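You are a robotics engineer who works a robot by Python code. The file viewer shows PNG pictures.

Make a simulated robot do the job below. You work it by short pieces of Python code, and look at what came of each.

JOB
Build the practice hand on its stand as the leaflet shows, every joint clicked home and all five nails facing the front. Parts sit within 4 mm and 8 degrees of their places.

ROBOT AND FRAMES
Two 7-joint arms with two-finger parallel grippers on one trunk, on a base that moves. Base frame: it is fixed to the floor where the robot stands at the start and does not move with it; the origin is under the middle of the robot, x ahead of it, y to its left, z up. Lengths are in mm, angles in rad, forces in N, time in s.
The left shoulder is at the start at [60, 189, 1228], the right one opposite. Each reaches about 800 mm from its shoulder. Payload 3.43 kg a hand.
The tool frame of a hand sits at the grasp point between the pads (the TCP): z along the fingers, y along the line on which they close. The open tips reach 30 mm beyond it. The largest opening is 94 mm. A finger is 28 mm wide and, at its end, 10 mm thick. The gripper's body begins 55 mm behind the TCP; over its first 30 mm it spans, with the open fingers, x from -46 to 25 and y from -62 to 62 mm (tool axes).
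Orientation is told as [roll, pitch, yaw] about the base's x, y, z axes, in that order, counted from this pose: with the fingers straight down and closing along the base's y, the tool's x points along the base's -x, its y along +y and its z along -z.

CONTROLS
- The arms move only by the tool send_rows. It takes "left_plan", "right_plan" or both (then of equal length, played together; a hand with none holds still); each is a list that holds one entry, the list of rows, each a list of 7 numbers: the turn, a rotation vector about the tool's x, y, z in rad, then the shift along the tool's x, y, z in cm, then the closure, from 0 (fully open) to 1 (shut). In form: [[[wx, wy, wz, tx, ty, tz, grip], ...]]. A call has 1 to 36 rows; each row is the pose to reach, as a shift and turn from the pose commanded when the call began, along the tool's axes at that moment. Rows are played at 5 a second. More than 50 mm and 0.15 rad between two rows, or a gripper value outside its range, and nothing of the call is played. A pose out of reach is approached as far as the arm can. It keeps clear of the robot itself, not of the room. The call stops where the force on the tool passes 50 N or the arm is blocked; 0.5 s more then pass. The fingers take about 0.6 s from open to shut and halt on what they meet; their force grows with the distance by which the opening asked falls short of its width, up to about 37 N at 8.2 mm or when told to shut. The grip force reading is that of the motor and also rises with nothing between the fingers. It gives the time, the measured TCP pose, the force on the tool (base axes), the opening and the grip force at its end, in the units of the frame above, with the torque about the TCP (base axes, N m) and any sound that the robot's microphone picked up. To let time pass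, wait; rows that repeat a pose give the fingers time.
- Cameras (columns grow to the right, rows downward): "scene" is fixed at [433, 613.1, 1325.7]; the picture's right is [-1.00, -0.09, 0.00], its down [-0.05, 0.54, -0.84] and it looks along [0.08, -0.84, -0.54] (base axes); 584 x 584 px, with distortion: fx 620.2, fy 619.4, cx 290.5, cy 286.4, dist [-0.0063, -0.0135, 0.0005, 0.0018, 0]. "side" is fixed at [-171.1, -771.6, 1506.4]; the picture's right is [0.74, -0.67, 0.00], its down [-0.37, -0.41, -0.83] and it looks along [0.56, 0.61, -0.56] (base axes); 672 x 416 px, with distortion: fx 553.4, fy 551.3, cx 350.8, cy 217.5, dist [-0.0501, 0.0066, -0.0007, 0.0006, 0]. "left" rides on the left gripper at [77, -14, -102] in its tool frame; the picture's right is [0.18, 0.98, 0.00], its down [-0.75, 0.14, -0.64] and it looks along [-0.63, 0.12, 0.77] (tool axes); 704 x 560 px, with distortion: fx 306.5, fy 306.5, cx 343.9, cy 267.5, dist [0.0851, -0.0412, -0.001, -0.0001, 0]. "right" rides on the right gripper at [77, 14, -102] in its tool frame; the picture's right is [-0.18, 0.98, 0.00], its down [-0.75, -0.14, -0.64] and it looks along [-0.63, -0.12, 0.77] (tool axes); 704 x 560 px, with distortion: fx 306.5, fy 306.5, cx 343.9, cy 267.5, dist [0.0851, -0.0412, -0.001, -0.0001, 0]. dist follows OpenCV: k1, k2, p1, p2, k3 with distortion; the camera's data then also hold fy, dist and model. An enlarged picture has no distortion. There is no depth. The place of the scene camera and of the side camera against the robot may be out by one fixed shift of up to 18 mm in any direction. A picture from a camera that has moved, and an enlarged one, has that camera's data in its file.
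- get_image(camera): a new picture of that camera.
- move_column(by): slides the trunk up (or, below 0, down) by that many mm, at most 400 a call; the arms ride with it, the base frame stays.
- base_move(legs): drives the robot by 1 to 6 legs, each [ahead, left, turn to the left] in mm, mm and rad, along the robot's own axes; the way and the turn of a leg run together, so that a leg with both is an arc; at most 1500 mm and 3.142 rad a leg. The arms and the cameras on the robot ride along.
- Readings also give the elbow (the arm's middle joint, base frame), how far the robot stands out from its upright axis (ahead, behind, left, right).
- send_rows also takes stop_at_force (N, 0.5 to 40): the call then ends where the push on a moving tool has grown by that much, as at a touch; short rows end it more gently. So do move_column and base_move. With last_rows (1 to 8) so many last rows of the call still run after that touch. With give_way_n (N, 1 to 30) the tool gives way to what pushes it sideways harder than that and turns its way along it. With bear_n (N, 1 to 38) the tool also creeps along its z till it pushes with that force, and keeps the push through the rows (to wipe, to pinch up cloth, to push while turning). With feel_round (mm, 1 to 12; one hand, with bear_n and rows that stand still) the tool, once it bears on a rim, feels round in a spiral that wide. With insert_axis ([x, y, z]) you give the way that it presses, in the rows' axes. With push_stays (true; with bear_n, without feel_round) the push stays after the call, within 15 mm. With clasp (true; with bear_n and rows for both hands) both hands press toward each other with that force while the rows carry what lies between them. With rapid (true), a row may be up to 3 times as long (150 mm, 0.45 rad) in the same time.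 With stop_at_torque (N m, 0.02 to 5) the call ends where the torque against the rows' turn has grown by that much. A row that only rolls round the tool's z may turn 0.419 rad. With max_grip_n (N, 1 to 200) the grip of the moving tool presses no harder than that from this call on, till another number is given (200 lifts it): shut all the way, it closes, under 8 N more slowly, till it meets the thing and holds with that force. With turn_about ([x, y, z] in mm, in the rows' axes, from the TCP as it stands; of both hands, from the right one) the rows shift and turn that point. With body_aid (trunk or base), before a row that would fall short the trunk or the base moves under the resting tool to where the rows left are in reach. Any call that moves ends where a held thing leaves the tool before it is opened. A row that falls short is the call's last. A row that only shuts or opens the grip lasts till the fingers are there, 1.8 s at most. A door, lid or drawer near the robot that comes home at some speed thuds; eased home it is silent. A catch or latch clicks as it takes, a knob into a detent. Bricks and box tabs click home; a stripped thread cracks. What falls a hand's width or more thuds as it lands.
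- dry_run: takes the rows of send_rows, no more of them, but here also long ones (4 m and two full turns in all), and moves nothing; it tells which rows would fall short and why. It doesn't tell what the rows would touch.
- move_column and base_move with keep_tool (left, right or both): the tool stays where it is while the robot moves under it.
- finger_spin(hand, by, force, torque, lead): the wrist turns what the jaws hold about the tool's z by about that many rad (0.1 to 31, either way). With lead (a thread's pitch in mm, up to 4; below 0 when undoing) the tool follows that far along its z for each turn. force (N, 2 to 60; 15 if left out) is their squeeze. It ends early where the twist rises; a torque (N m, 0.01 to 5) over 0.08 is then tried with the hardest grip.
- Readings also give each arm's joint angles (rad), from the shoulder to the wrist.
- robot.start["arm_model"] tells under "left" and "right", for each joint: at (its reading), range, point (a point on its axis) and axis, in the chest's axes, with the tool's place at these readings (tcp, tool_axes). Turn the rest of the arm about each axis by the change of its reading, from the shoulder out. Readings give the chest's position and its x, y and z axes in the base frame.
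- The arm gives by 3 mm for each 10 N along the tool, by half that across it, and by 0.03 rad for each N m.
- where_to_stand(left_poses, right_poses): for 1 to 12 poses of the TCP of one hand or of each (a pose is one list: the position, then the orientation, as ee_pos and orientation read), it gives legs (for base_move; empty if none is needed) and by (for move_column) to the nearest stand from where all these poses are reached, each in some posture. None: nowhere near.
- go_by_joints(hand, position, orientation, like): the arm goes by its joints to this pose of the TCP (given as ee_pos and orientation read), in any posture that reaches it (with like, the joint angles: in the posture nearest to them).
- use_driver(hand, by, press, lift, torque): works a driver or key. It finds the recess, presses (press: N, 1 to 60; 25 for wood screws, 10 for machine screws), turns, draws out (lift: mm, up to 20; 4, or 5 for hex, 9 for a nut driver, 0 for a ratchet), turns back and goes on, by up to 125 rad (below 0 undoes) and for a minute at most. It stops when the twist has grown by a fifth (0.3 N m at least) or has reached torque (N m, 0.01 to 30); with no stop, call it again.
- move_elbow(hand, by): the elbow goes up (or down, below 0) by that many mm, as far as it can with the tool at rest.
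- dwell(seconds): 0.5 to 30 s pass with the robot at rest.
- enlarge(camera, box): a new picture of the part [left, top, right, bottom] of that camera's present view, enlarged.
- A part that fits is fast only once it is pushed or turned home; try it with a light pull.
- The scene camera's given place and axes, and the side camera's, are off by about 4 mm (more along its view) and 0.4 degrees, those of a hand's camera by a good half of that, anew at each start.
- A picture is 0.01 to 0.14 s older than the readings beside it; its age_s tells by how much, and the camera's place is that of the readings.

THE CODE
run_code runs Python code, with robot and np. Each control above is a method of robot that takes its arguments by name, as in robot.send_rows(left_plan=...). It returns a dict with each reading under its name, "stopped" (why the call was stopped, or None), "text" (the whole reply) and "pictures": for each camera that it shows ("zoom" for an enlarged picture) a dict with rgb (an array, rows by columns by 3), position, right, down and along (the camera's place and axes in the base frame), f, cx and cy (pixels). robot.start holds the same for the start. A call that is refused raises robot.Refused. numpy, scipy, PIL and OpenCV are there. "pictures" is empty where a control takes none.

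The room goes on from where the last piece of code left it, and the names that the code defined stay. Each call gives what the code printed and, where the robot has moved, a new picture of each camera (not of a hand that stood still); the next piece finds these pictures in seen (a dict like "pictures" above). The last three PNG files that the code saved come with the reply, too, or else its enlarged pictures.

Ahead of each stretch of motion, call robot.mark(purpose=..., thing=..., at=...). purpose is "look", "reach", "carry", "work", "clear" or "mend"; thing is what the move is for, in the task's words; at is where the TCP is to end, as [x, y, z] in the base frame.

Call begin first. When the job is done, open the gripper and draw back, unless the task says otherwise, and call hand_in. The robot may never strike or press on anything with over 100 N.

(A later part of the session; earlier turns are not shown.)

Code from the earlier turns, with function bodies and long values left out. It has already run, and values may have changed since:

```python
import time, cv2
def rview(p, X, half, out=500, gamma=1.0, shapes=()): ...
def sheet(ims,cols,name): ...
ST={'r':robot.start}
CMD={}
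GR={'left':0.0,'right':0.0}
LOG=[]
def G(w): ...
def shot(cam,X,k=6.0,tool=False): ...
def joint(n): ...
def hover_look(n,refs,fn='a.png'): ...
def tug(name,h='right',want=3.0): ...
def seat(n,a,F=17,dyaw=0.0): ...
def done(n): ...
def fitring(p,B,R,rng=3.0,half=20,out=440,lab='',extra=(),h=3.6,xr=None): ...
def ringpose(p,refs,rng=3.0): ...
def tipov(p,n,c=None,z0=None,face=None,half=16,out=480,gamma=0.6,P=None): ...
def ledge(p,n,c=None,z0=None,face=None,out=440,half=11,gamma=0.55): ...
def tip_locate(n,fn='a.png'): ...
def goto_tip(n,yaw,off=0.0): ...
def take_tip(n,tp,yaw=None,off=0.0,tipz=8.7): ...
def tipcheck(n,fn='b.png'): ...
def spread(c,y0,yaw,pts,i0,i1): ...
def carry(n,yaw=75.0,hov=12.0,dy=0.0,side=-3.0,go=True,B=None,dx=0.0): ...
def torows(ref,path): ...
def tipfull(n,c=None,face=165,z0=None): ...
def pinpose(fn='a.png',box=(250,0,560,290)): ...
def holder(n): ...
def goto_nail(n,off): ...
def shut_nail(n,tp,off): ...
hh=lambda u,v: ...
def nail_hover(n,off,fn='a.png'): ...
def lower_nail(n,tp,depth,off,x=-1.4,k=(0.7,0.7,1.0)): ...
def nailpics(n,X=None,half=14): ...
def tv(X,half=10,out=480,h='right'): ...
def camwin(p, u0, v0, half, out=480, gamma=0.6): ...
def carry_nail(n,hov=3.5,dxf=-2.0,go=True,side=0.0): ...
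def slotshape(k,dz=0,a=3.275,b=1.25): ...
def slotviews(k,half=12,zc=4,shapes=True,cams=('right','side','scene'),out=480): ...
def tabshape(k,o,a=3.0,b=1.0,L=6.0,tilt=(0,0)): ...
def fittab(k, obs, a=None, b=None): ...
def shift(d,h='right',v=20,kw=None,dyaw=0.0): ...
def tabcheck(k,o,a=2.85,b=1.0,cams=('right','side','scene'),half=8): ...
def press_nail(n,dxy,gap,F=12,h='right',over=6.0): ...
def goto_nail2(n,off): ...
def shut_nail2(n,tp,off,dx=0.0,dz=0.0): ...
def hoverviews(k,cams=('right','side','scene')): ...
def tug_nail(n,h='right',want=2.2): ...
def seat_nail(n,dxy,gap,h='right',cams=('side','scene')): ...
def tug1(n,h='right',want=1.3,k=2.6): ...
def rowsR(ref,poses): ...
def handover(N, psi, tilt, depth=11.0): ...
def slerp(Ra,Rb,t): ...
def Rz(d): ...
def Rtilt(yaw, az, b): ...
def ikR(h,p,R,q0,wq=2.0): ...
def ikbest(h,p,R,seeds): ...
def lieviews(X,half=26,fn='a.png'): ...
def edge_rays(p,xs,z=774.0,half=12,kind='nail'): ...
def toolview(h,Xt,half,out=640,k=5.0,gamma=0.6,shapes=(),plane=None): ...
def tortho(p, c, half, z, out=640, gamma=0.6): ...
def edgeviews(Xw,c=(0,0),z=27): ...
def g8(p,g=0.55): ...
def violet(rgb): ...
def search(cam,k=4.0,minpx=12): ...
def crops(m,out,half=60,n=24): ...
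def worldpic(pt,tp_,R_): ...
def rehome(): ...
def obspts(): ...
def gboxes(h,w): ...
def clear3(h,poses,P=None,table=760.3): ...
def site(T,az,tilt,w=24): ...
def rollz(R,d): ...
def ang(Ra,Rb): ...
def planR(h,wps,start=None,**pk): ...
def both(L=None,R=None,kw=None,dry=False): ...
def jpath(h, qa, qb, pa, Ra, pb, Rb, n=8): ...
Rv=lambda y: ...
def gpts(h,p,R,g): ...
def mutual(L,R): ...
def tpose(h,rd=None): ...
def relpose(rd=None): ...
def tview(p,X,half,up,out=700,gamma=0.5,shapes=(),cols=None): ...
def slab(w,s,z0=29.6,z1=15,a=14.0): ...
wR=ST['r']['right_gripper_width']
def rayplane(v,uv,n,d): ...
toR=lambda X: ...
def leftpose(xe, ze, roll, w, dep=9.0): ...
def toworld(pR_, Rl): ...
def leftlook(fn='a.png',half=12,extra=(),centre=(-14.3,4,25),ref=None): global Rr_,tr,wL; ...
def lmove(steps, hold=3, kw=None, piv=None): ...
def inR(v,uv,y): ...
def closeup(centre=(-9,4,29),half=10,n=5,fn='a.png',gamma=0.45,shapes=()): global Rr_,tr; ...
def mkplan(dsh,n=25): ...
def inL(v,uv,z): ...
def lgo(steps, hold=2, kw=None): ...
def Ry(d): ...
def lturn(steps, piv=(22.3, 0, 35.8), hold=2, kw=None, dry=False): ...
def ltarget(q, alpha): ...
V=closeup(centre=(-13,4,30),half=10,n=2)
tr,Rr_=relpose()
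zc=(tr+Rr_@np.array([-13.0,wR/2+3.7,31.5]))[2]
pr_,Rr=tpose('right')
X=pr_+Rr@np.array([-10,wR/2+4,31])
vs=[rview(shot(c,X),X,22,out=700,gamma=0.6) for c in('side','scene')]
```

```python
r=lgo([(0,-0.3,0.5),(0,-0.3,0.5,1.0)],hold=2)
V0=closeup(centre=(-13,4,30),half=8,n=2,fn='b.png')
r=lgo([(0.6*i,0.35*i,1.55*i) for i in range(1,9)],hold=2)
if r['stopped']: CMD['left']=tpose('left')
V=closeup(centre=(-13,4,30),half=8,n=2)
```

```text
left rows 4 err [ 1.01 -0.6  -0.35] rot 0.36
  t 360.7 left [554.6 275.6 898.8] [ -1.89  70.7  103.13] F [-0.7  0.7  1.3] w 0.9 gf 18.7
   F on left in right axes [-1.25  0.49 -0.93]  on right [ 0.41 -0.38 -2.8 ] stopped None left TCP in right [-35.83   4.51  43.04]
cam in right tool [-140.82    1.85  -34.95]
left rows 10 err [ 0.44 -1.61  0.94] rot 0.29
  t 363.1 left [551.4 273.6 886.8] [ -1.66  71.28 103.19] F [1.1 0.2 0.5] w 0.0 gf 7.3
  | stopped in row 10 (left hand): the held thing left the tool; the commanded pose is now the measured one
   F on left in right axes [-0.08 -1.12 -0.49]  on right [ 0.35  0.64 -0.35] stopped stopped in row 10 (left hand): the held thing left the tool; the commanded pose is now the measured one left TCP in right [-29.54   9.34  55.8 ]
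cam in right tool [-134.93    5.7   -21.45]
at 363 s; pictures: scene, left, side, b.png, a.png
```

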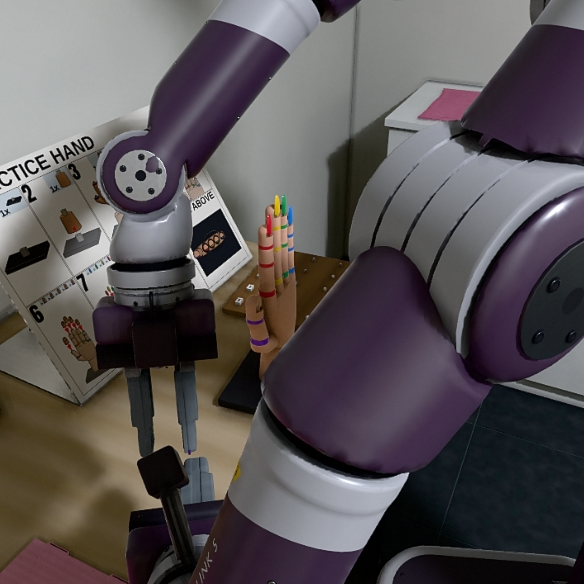

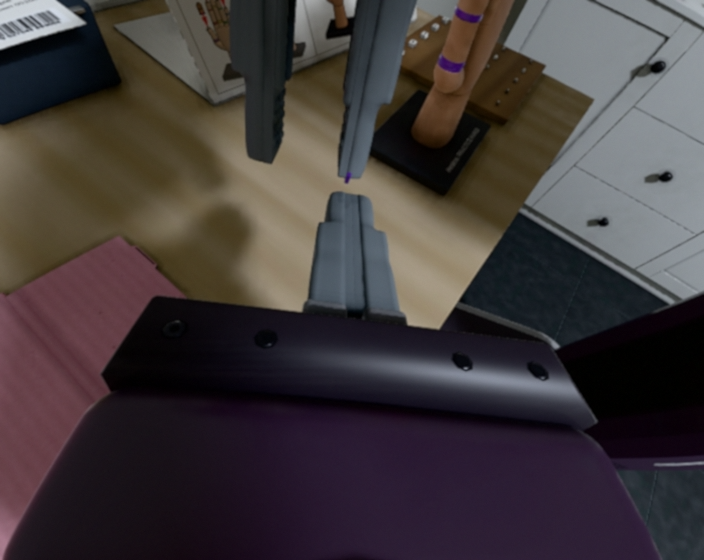

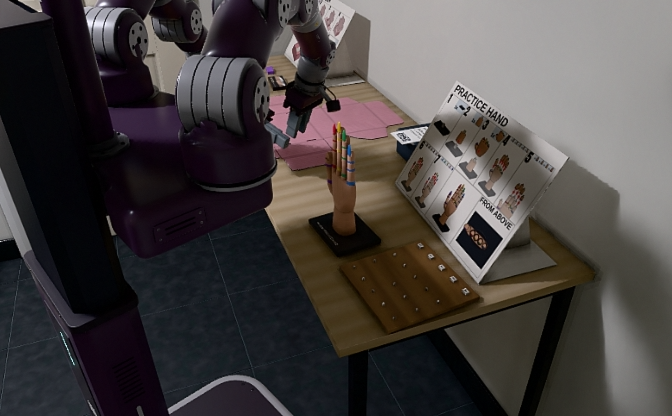

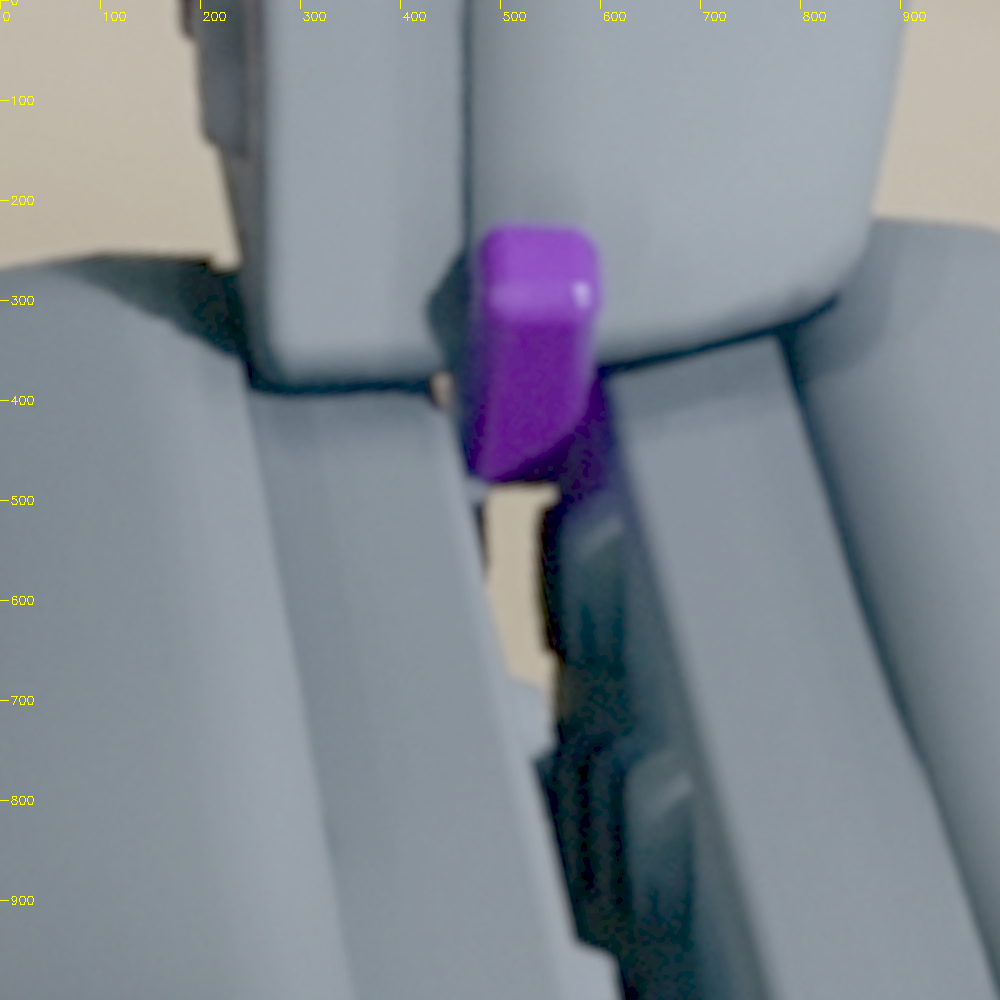

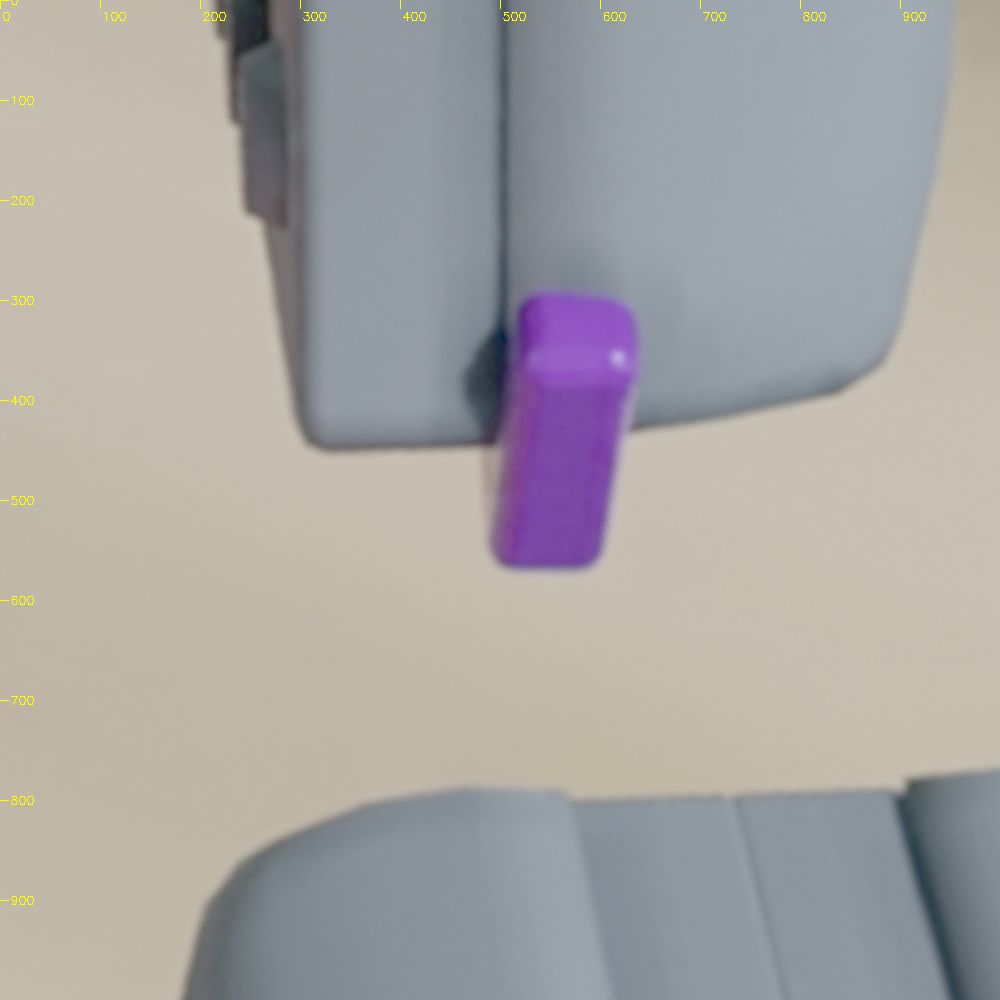

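```python
tr,Rr_=relpose(); GR['left']=1.0
zc=(tr+Rr_@np.array([-13.0,wR/2+3.7,31.5]))[2]; tb=inL(V,(545,570),zc); print(tb,'pad corner',inL(V,(303,448),zc-0.9))
d=np.array([zc-25.0,tb[1]+0.1,-(tb[0]-12.9)-1.5]); print('move',d)
g=G(8)
st=[(0.1*d[0],0.2*d[1],0.1*d[2],g),(0.5*d[0],0.6*d[1],0.25*d[2],g),(0.9*d[0],0.95*d[1],0.45*d[2],g),(d[0],d[1],0.65*d[2],g),(d[0],d[1],0.85*d[2],g),(d[0],d[1],d[2],g)]
r=lgo(st,hold=1,kw=dict(max_grip_n=200))
V=closeup(centre=(-13,4,30),half=8,n=2)
```

```text
[24.3  -4.64 16.91] pad corner [26.96 -8.56 16.01]
move [ -8.09  -4.54 -12.9 ]
left rows 7 err [ 1.74  0.94 -0.69] rot 0.1
  t 364.6 left [556.7 278.8 901. ] [ -1.49  71.22 103.42] F [-0.7  0.8 -3.5] w 7.8 gf 0.0
   F on left in right axes [0.29 0.52 3.61]  on right [-0.43  0.5  -3.79] stopped None left TCP in right [-39.15   2.73  44.08]
cam in right tool [-144.84   -1.15  -32.72]
at 365 s; pictures: scene, left, side, a.png
```

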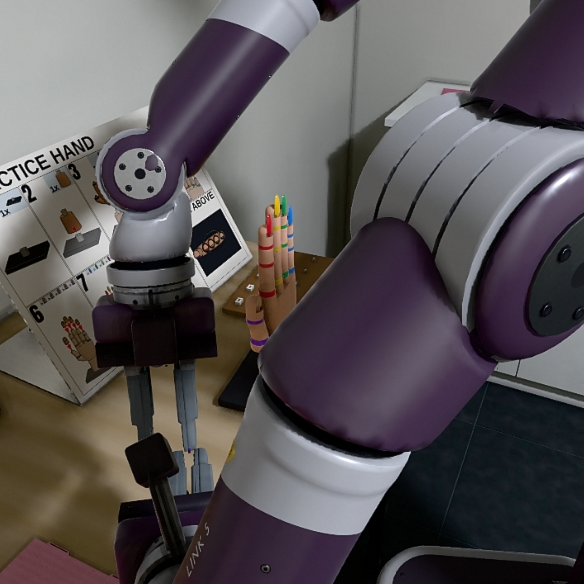

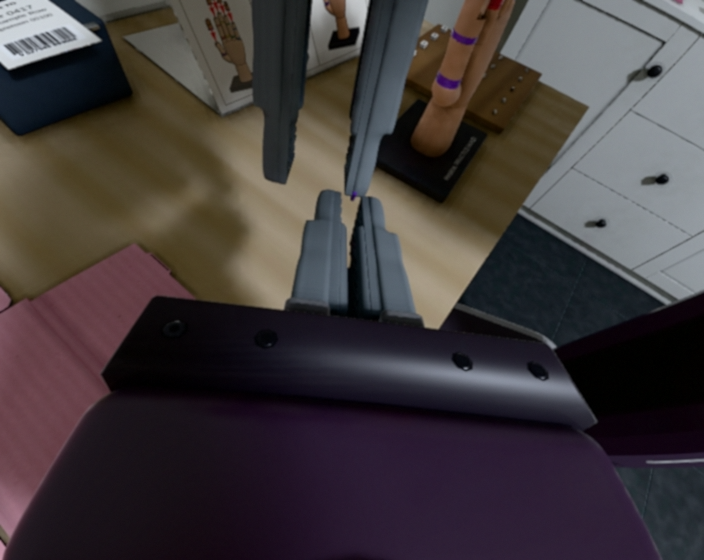

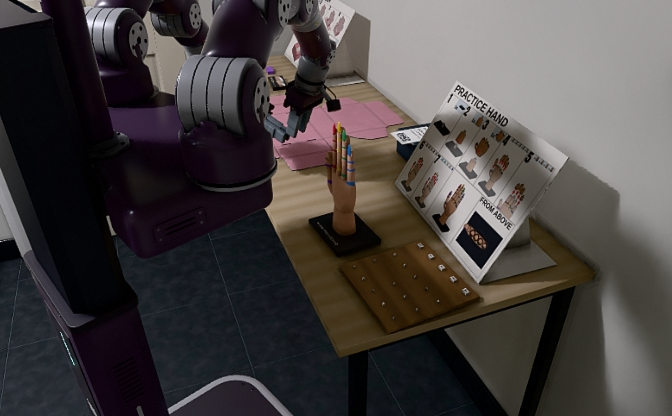

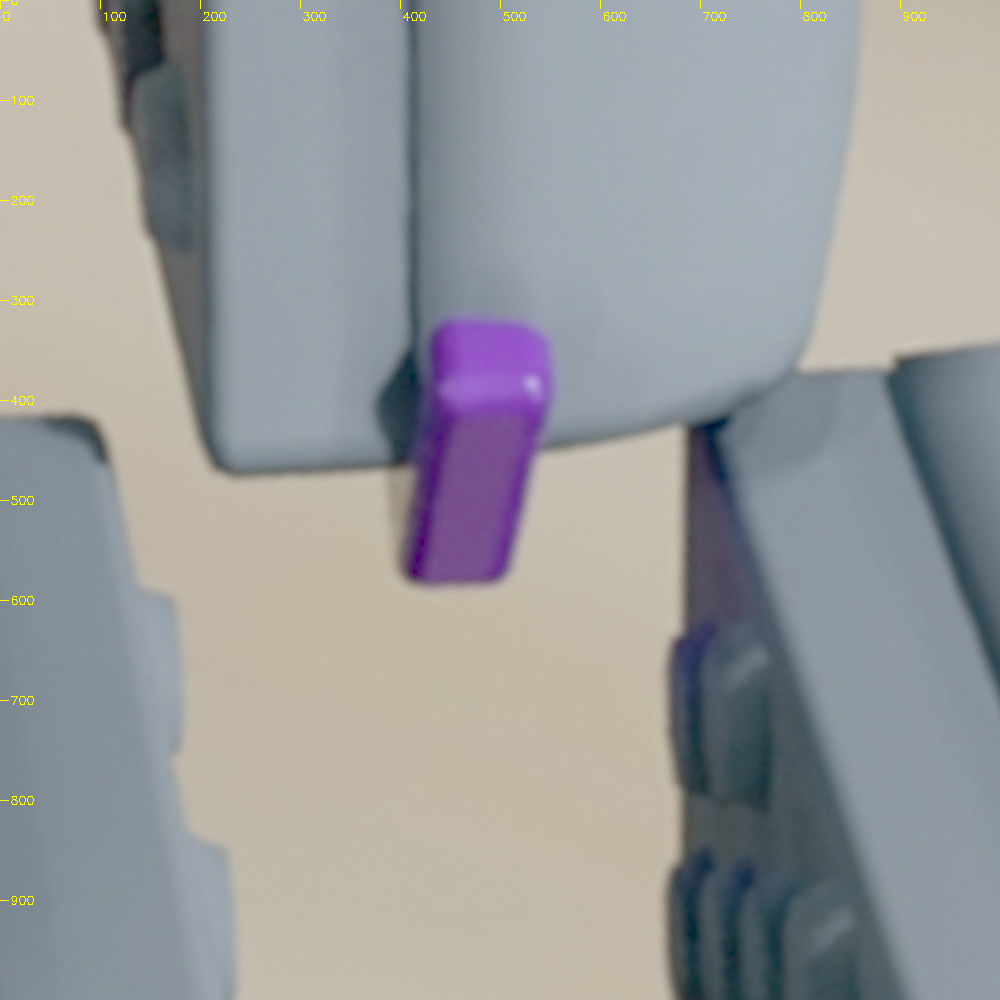

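```python
r=lgo([(0,0.7,0.6),(0,0.7,0.6,1.0)],hold=2,kw=dict(max_grip_n=200))
V0=closeup(centre=(-13,4,30),half=8,n=2,fn='b.png')
if r['left_gripper_width']>0.15:
    r=lgo([(1.2*i,0.05*i,0.45*i) for i in range(1,9)],hold=2)
    if r['stopped']: CMD['left']=tpose('left')
    V=closeup(centre=(-13,4,30),half=8,n=2)
```

```text
left rows 4 err [-0.13  1.12  0.18] rot 0.33
  t 365.7 left [554.1 279.  901.3] [ -1.32  70.99 103.65] F [1.2 0.5 0.2] w 0.8 gf 37.1
   F on left in right axes [-0.22 -1.29 -0.12]  on right [-0.6  -0.52 -4.46] stopped None left TCP in right [-39.98   4.98  44.13]
cam in right tool [-145.29    1.32  -33.23]
left rows 10 err [-0.66  5.15  1.94] rot 0.42
  t 367.8 left [555.2 275.4 896.4] [ -1.89  71.68 103.08] F [-4.8 10.1  5.5] w 0.8 gf 37.2
   F on left in right axes [-12.2    1.91  -1.65]  on right [12.69 -2.29  0.22] stopped None left TCP in right [-39.82   3.44  43.8 ]
cam in right tool [-144.8    -0.34  -33.98]
at 368 s; pictures: scene, right, left, side, b.png, a.png
```

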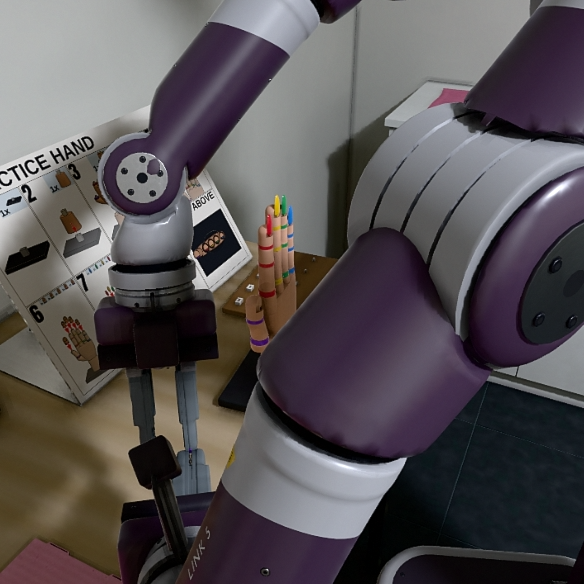

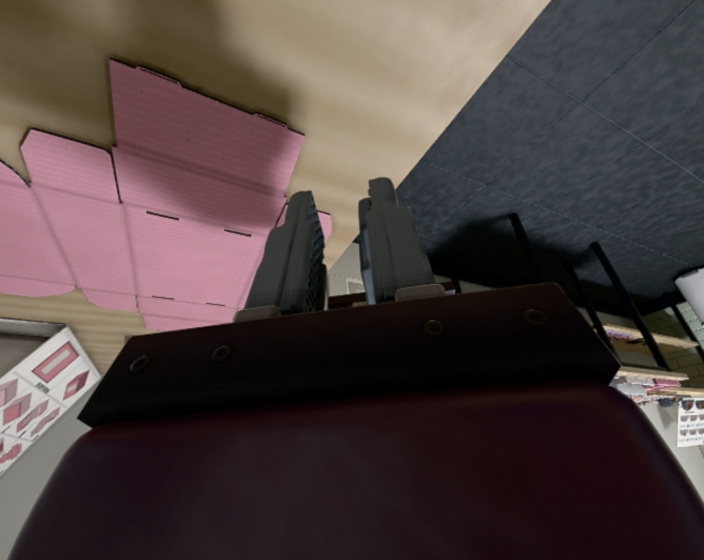

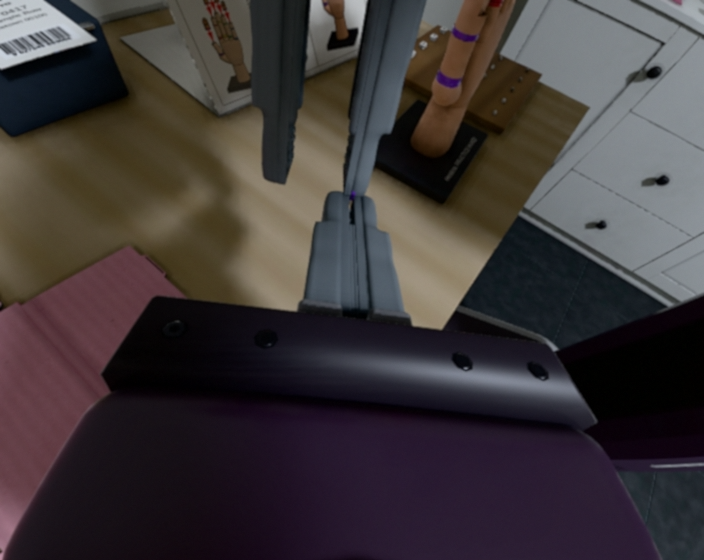

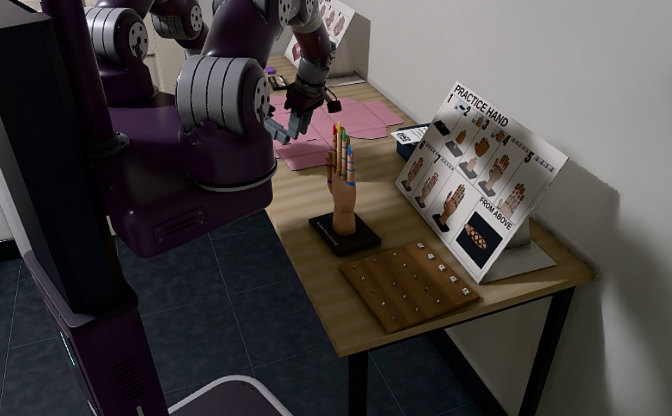

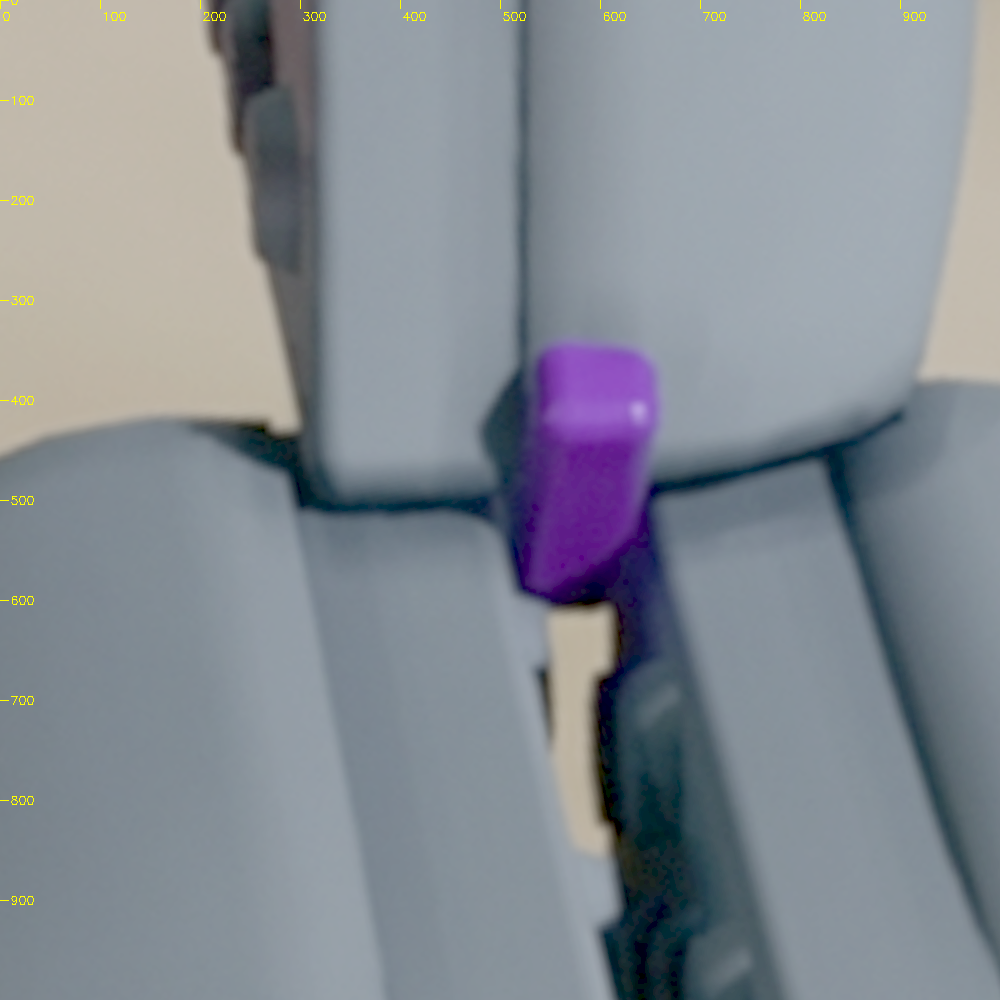

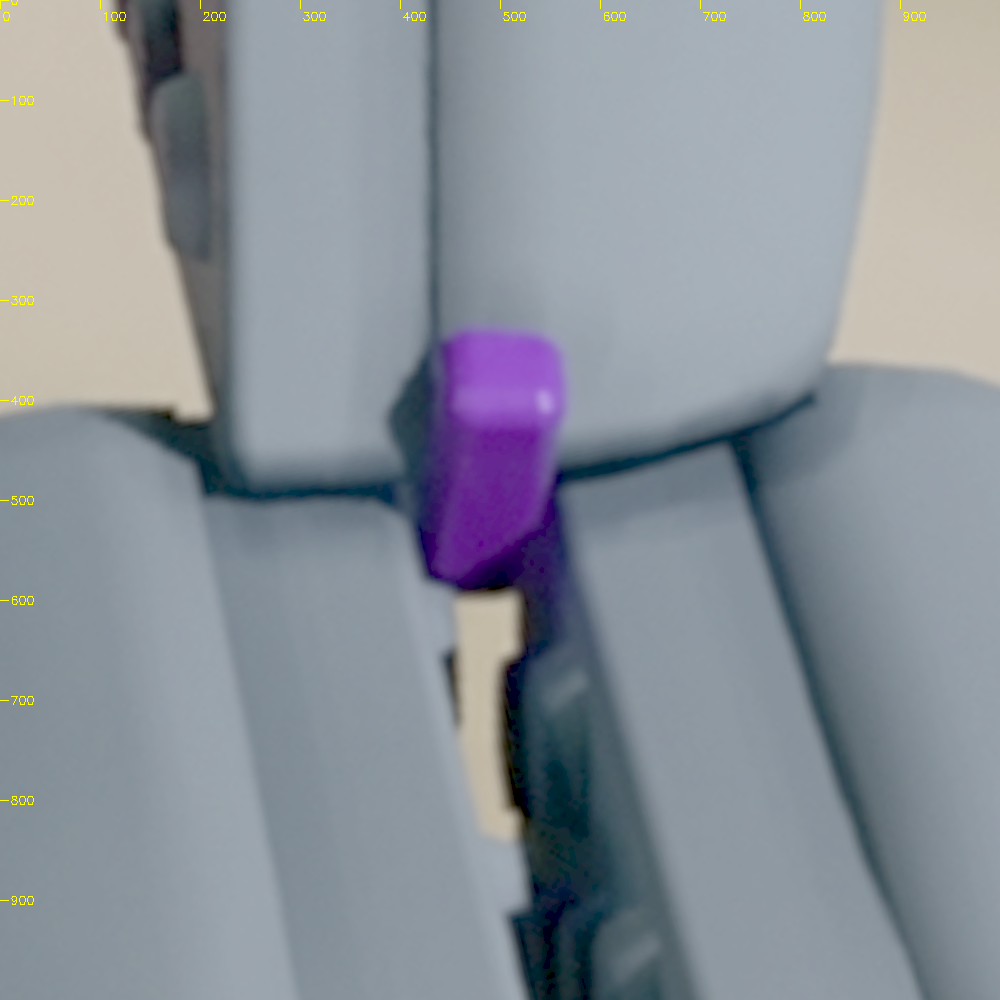

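```python
r=lgo([(1.25*i,0.4*i,0.45*i) for i in range(1,7)],hold=2)
if r['stopped']: CMD['left']=tpose('left')
V=closeup(centre=(-13,4,30),half=8,n=2)
```

```text
left rows 8 err [-0.73  8.19  2.75] rot 0.78
  t 369.5 left [554.4 271.9 892.1] [ -2.64  71.91 102.62] F [-6.5 17.2  9.7] w 0.8 gf 37.4
   F on left in right axes [-20.44   1.53  -3.49]  on right [19.67 -1.14  3.84] stopped None left TCP in right [-37.83   3.92  44.91]
cam in right tool [-142.2     0.56  -33.76]
at 370 s; pictures: scene, left, side, a.png
```

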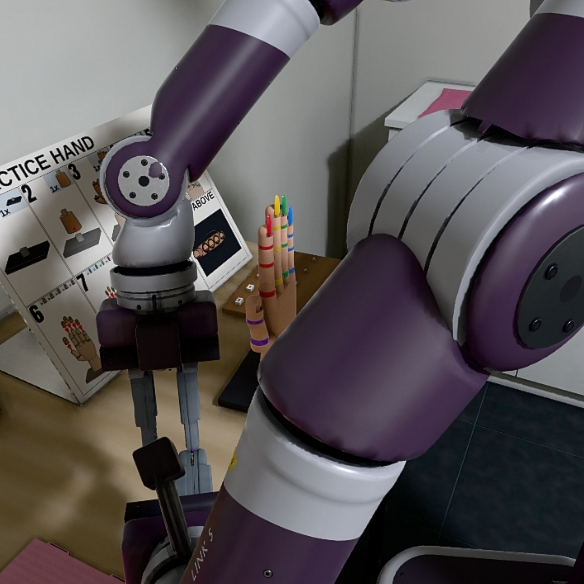

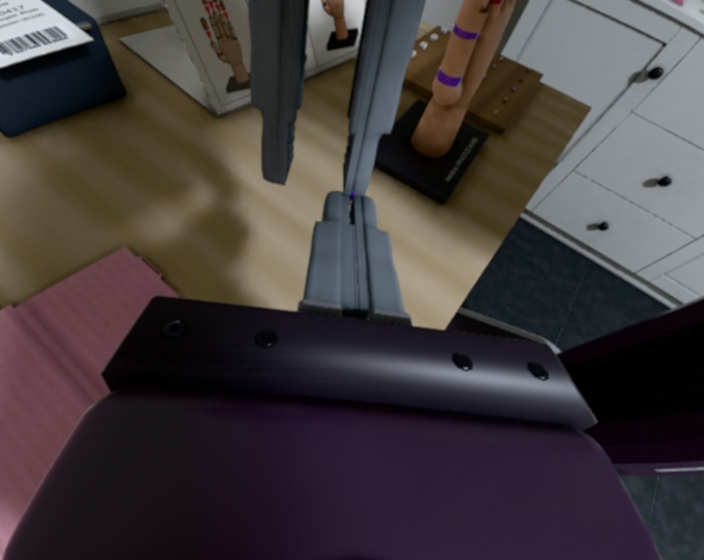

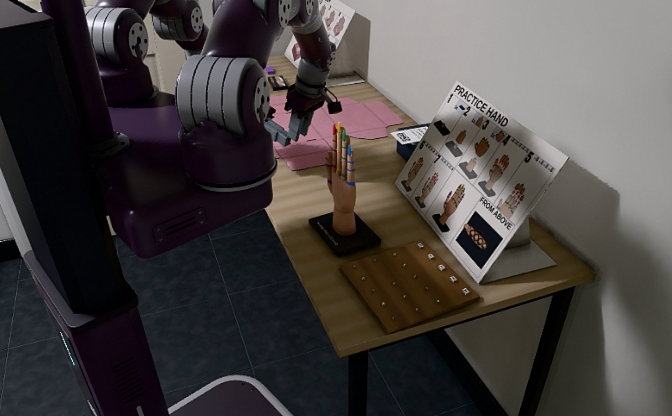

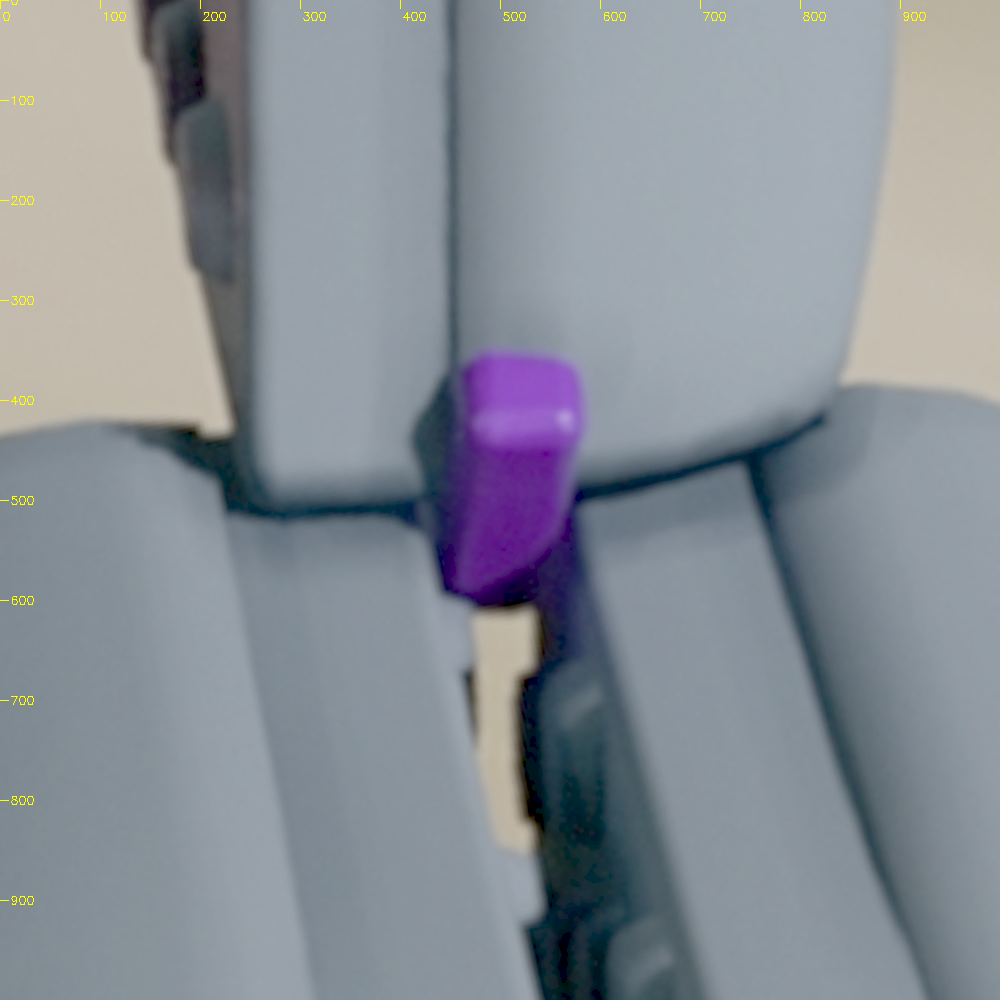

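```python
r=lgo([(0.25*i,0.45*i,1.0*i) for i in range(1,7)],hold=2)
if r['stopped']: CMD['left']=tpose('left')
V=closeup(centre=(-13,4,30),half=8,n=2)
```

```text
left rows 8 err [-1.15  7.96  6.3 ] rot 1.14
  t 371.2 left [551.2 271.6 889.5] [ -2.64  72.36 102.44] F [-3.8 15.5 16.7] w 0.8 gf 36.9
   F on left in right axes [-20.35  -0.73 -10.91]  on right [21.6   0.34 11.03] stopped None left TCP in right [-39.06   4.73  43.6 ]
cam in right tool [-143.74    1.04  -34.59]
at 371 s; pictures: scene, right, left, side, a.png
```

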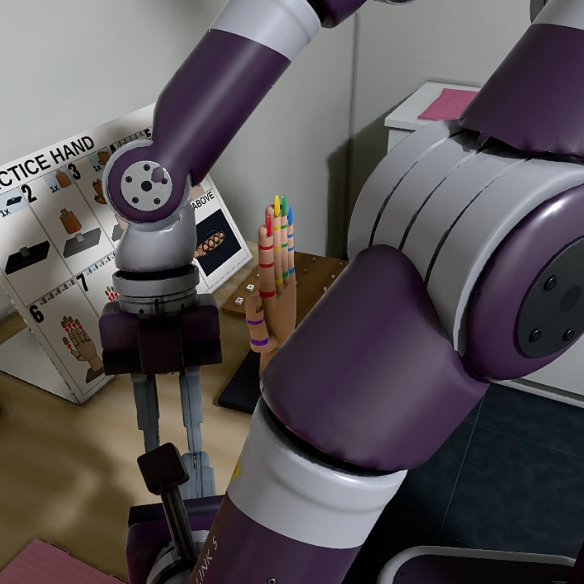

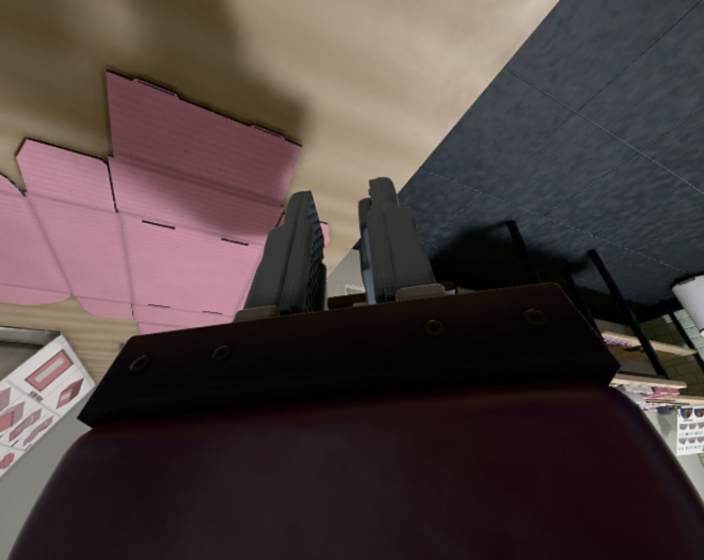

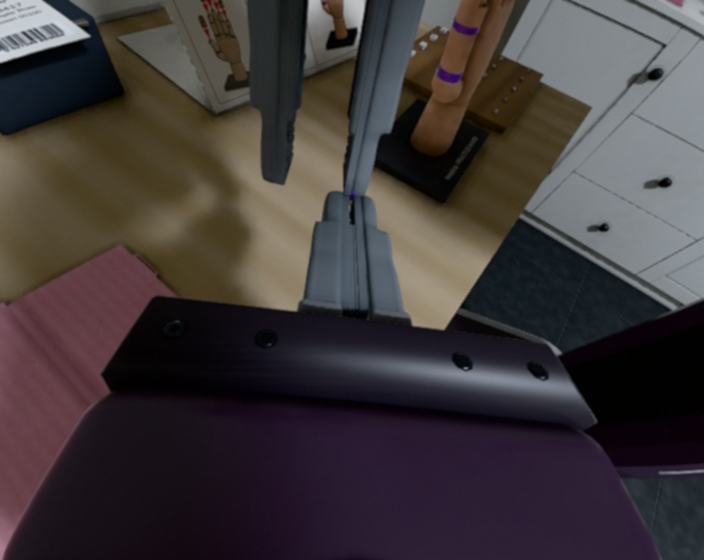

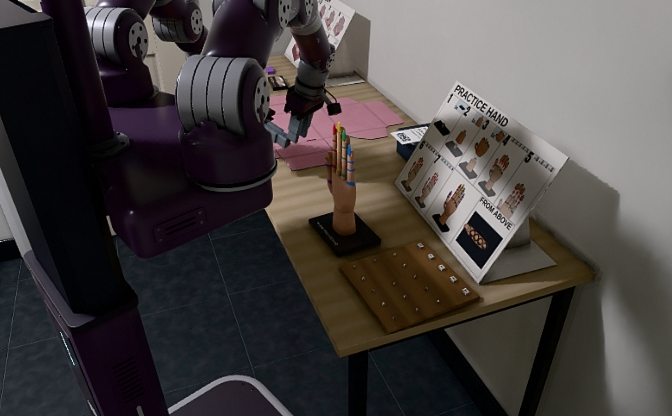

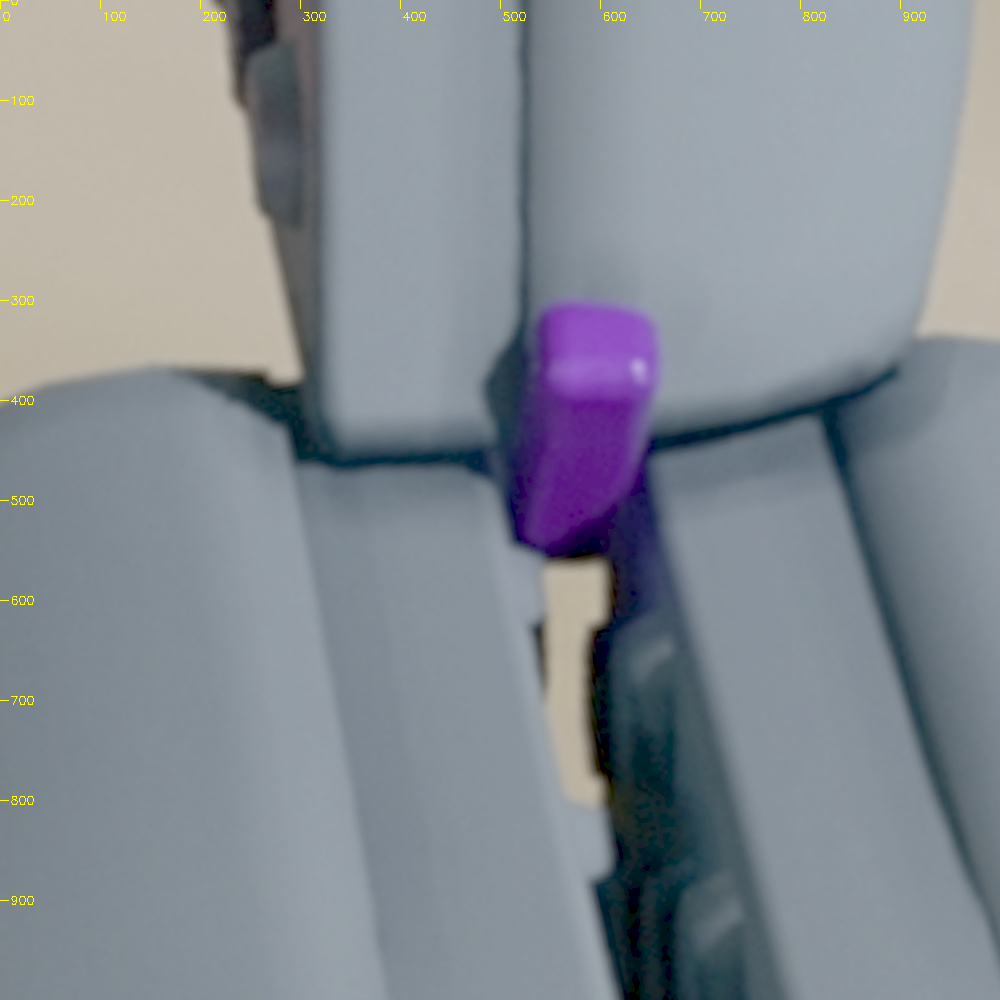

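```python
def Fnow(r):
    Rt=tpose('right')[1]; k='_mean force' if r.get('left_mean force') is not None else '_wrist_force'
    return (Rt.T@np.array(r['right'+k])-Rt.T@np.array(r['left'+k]))/2
Kk=np.array([[1.15,0,-0.1],[-0.21,1.17,-0.16],[-0.1,0,1.2]])
def pullto(Ft,n=5):
    F0=Fnow(ST['r']); d=np.linalg.solve(Kk,np.array(Ft,float)-F0)
    r=lgo([tuple(d*i/n) for i in range(1,n+1)],hold=2)
    if r['stopped']: CMD['left']=tpose('left')
    F=Fnow(r); print('   wanted',Ft,'got',F,'moved',d); return r,np.linalg.norm(F-Ft)
for Ft in [(13,0,16),(5,0,20),(-3,0,21)]:
    r,e=pullto(Ft)
    if r['stopped'] or e>3: break
V=closeup(centre=(-13,4,30),half=10,n=2)
```

```text
left rows 7 err [0.13 5.52 6.47] rot 1.34
  t 372.7 left [551.5 276.6 887.9] [ -2.46  72.59 102.5 ] F [-3.4  4.3 20.6] w 0.8 gf 37.3
   F on left in right axes [-11.31   1.84 -17.97]  on right [12.12 -2.04 17.92] stopped None left TCP in right [-39.39   4.27  45.56]
   wanted (13, 0, 16) got [11.6  -1.57 17.84] moved [-6.39 -0.98  4.21]
left rows 7 err [-2.5   1.21  0.6 ] rot 0.6
  t 374.5 left [546.9 277.7 882.7] [ -1.26  71.85 103.71] F [ 0.2  0.2 -0.7] w 0.0 gf 29.0
  | stopped in row 7 (left hand): the held thing left the tool; the commanded pose is now the measured one
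   F on left in right axes [ 0.1  -0.23  0.71]  on right [-0.41  0.48  0.45] stopped stopped in row 7 (left hand): the held thing left the tool; the commanded pose is now the measured one left TCP in right [-31.38  14.31  63.4 ]
   wanted (5, 0, 20) got [ 0.42 -0.18 -0.28] moved [-5.62  0.51  1.33]
cam in right tool [-137.25    9.44  -12.91]
at 374 s; pictures: scene, right, left, side, a.png
```

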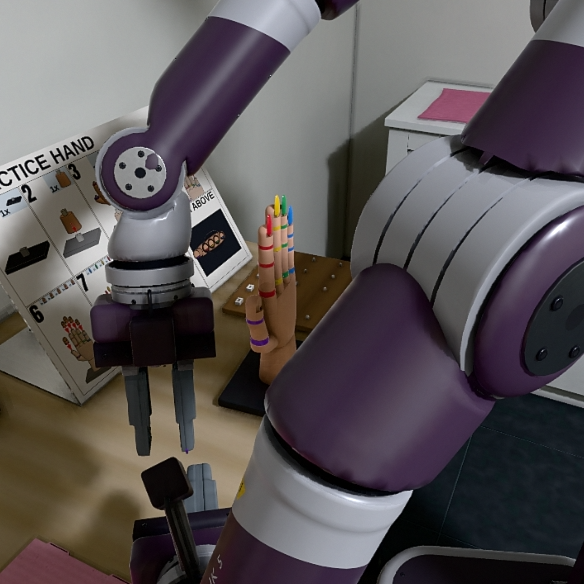

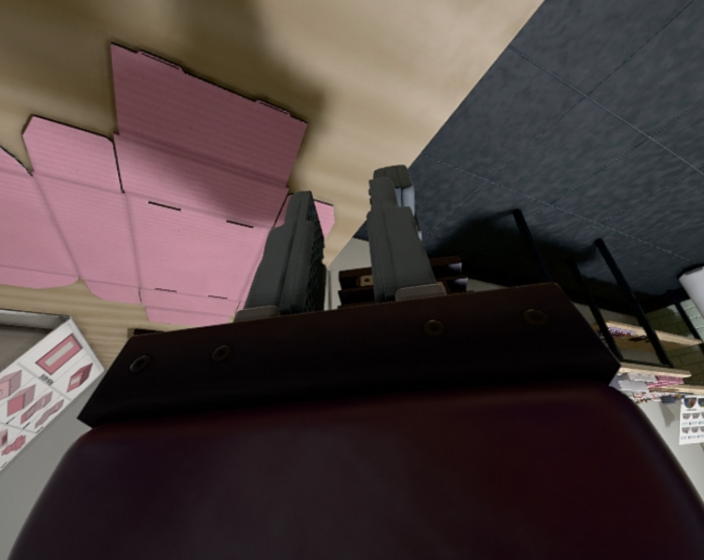

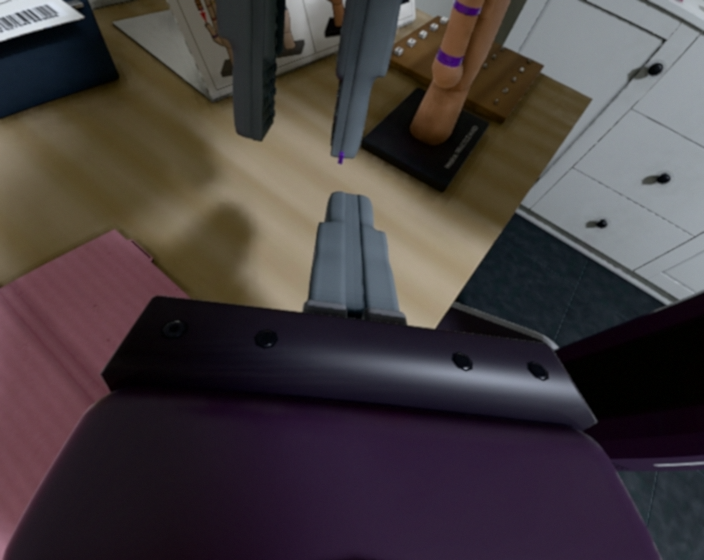

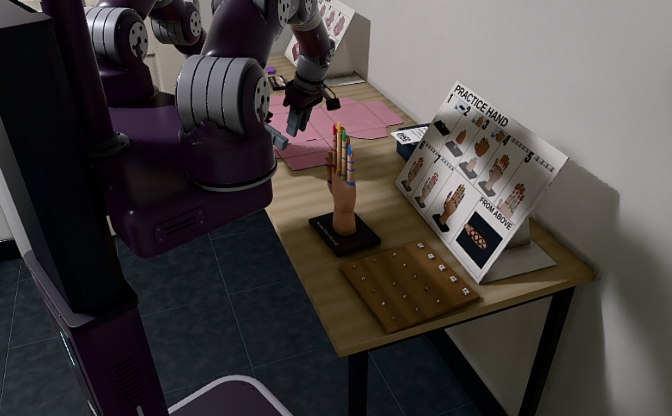

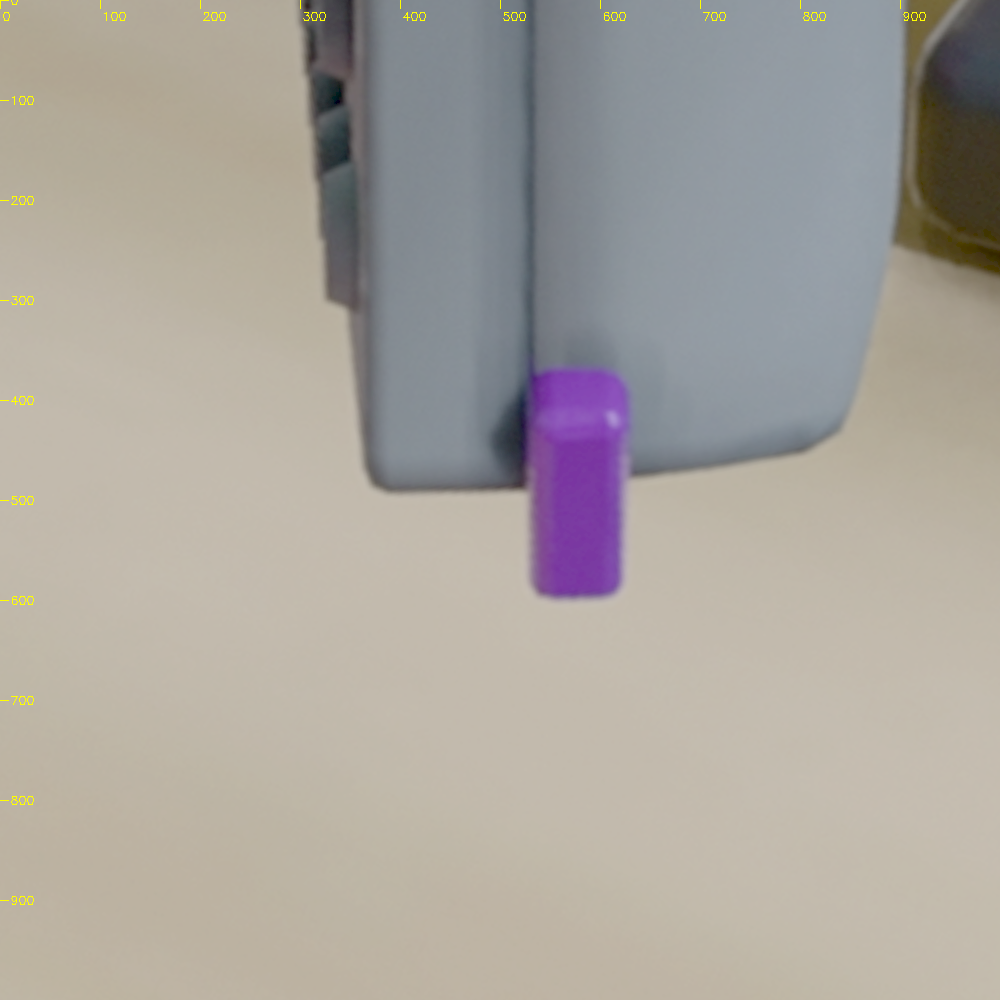

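```python
def findtab(V):
    im=V['im'].astype(float); m=(im[...,2]-im[...,1]>45)&(im[...,0]-im[...,1]>30)
    n,lab,stt,cen=cv2.connectedComponentsWithStats(m.astype(np.uint8)); 
    k=1+np.argmin([np.hypot(*(c-500)) if s[4]>1500 else 1e9 for c,s in zip(cen[1:],stt[1:])]); ys,xs=np.nonzero(lab==k); yb=ys.max()
    return (xs[(ys>yb-25)&(ys<yb-10)].mean(),yb)
def regrip_approach(V,zL=24.5,pre=3.0,op=8):
    global tr,Rr_
    tr,Rr_=relpose(); uv=findtab(V)
    zc=(tr+Rr_@np.array([-13.0,wR/2+3.7,31.5]))[2]; tb=inL(V,uv,zc); print(uv,tb)
    d=np.array([zc-zL,tb[1]+0.1,-(tb[0]-12.7)-pre]); print('move',d); g=G(op); e=d[2]+pre+5
    st=[(0.1*d[0],0.15*d[1],0.1*e,g),(0.45*d[0],0.55*d[1],0.4*e,g),(0.85*d[0],0.9*d[1],0.75*e,g),(d[0],d[1],e,g),(d[0],d[1],e-2.5,g),(d[0],d[1],e-4.5,g),(d[0],d[1],d[2],g)]
    return lgo(st,hold=1)
GR['left']=1.0
print(tpose('right')[0],CMD['right'][0],np.degrees(ST['r']['right_orientation']))
r=regrip_approach(V,op=9)
V=closeup(centre=(-13,4,30),half=8,n=2)
```

```text
[584.9 235.4 932.6] [580.29 230.52 923.02] [ -1.38 -19.48 105.54]
(np.float64(577.6443478260869), np.int64(595)) [31.03 -8.46 19.04]
move [ -5.46  -8.36 -21.33]
left rows 8 err [ 0.37 -0.17 -1.62] rot 0.24
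  t 376.2 left [555.9 277.6 903. ] [ -1.03  71.62 103.93] F [-0.6  2.2 -6.1] w 9.7 gf 0.1
   F on left in right axes [-0.1   0.13  6.51]  on right [-0.09 -0.18 -6.44] stopped None left TCP in right [-36.9    5.17  45.52]
cam in right tool [-142.71    0.49  -30.93]
at 376 s; pictures: scene, left, side, a.png
```

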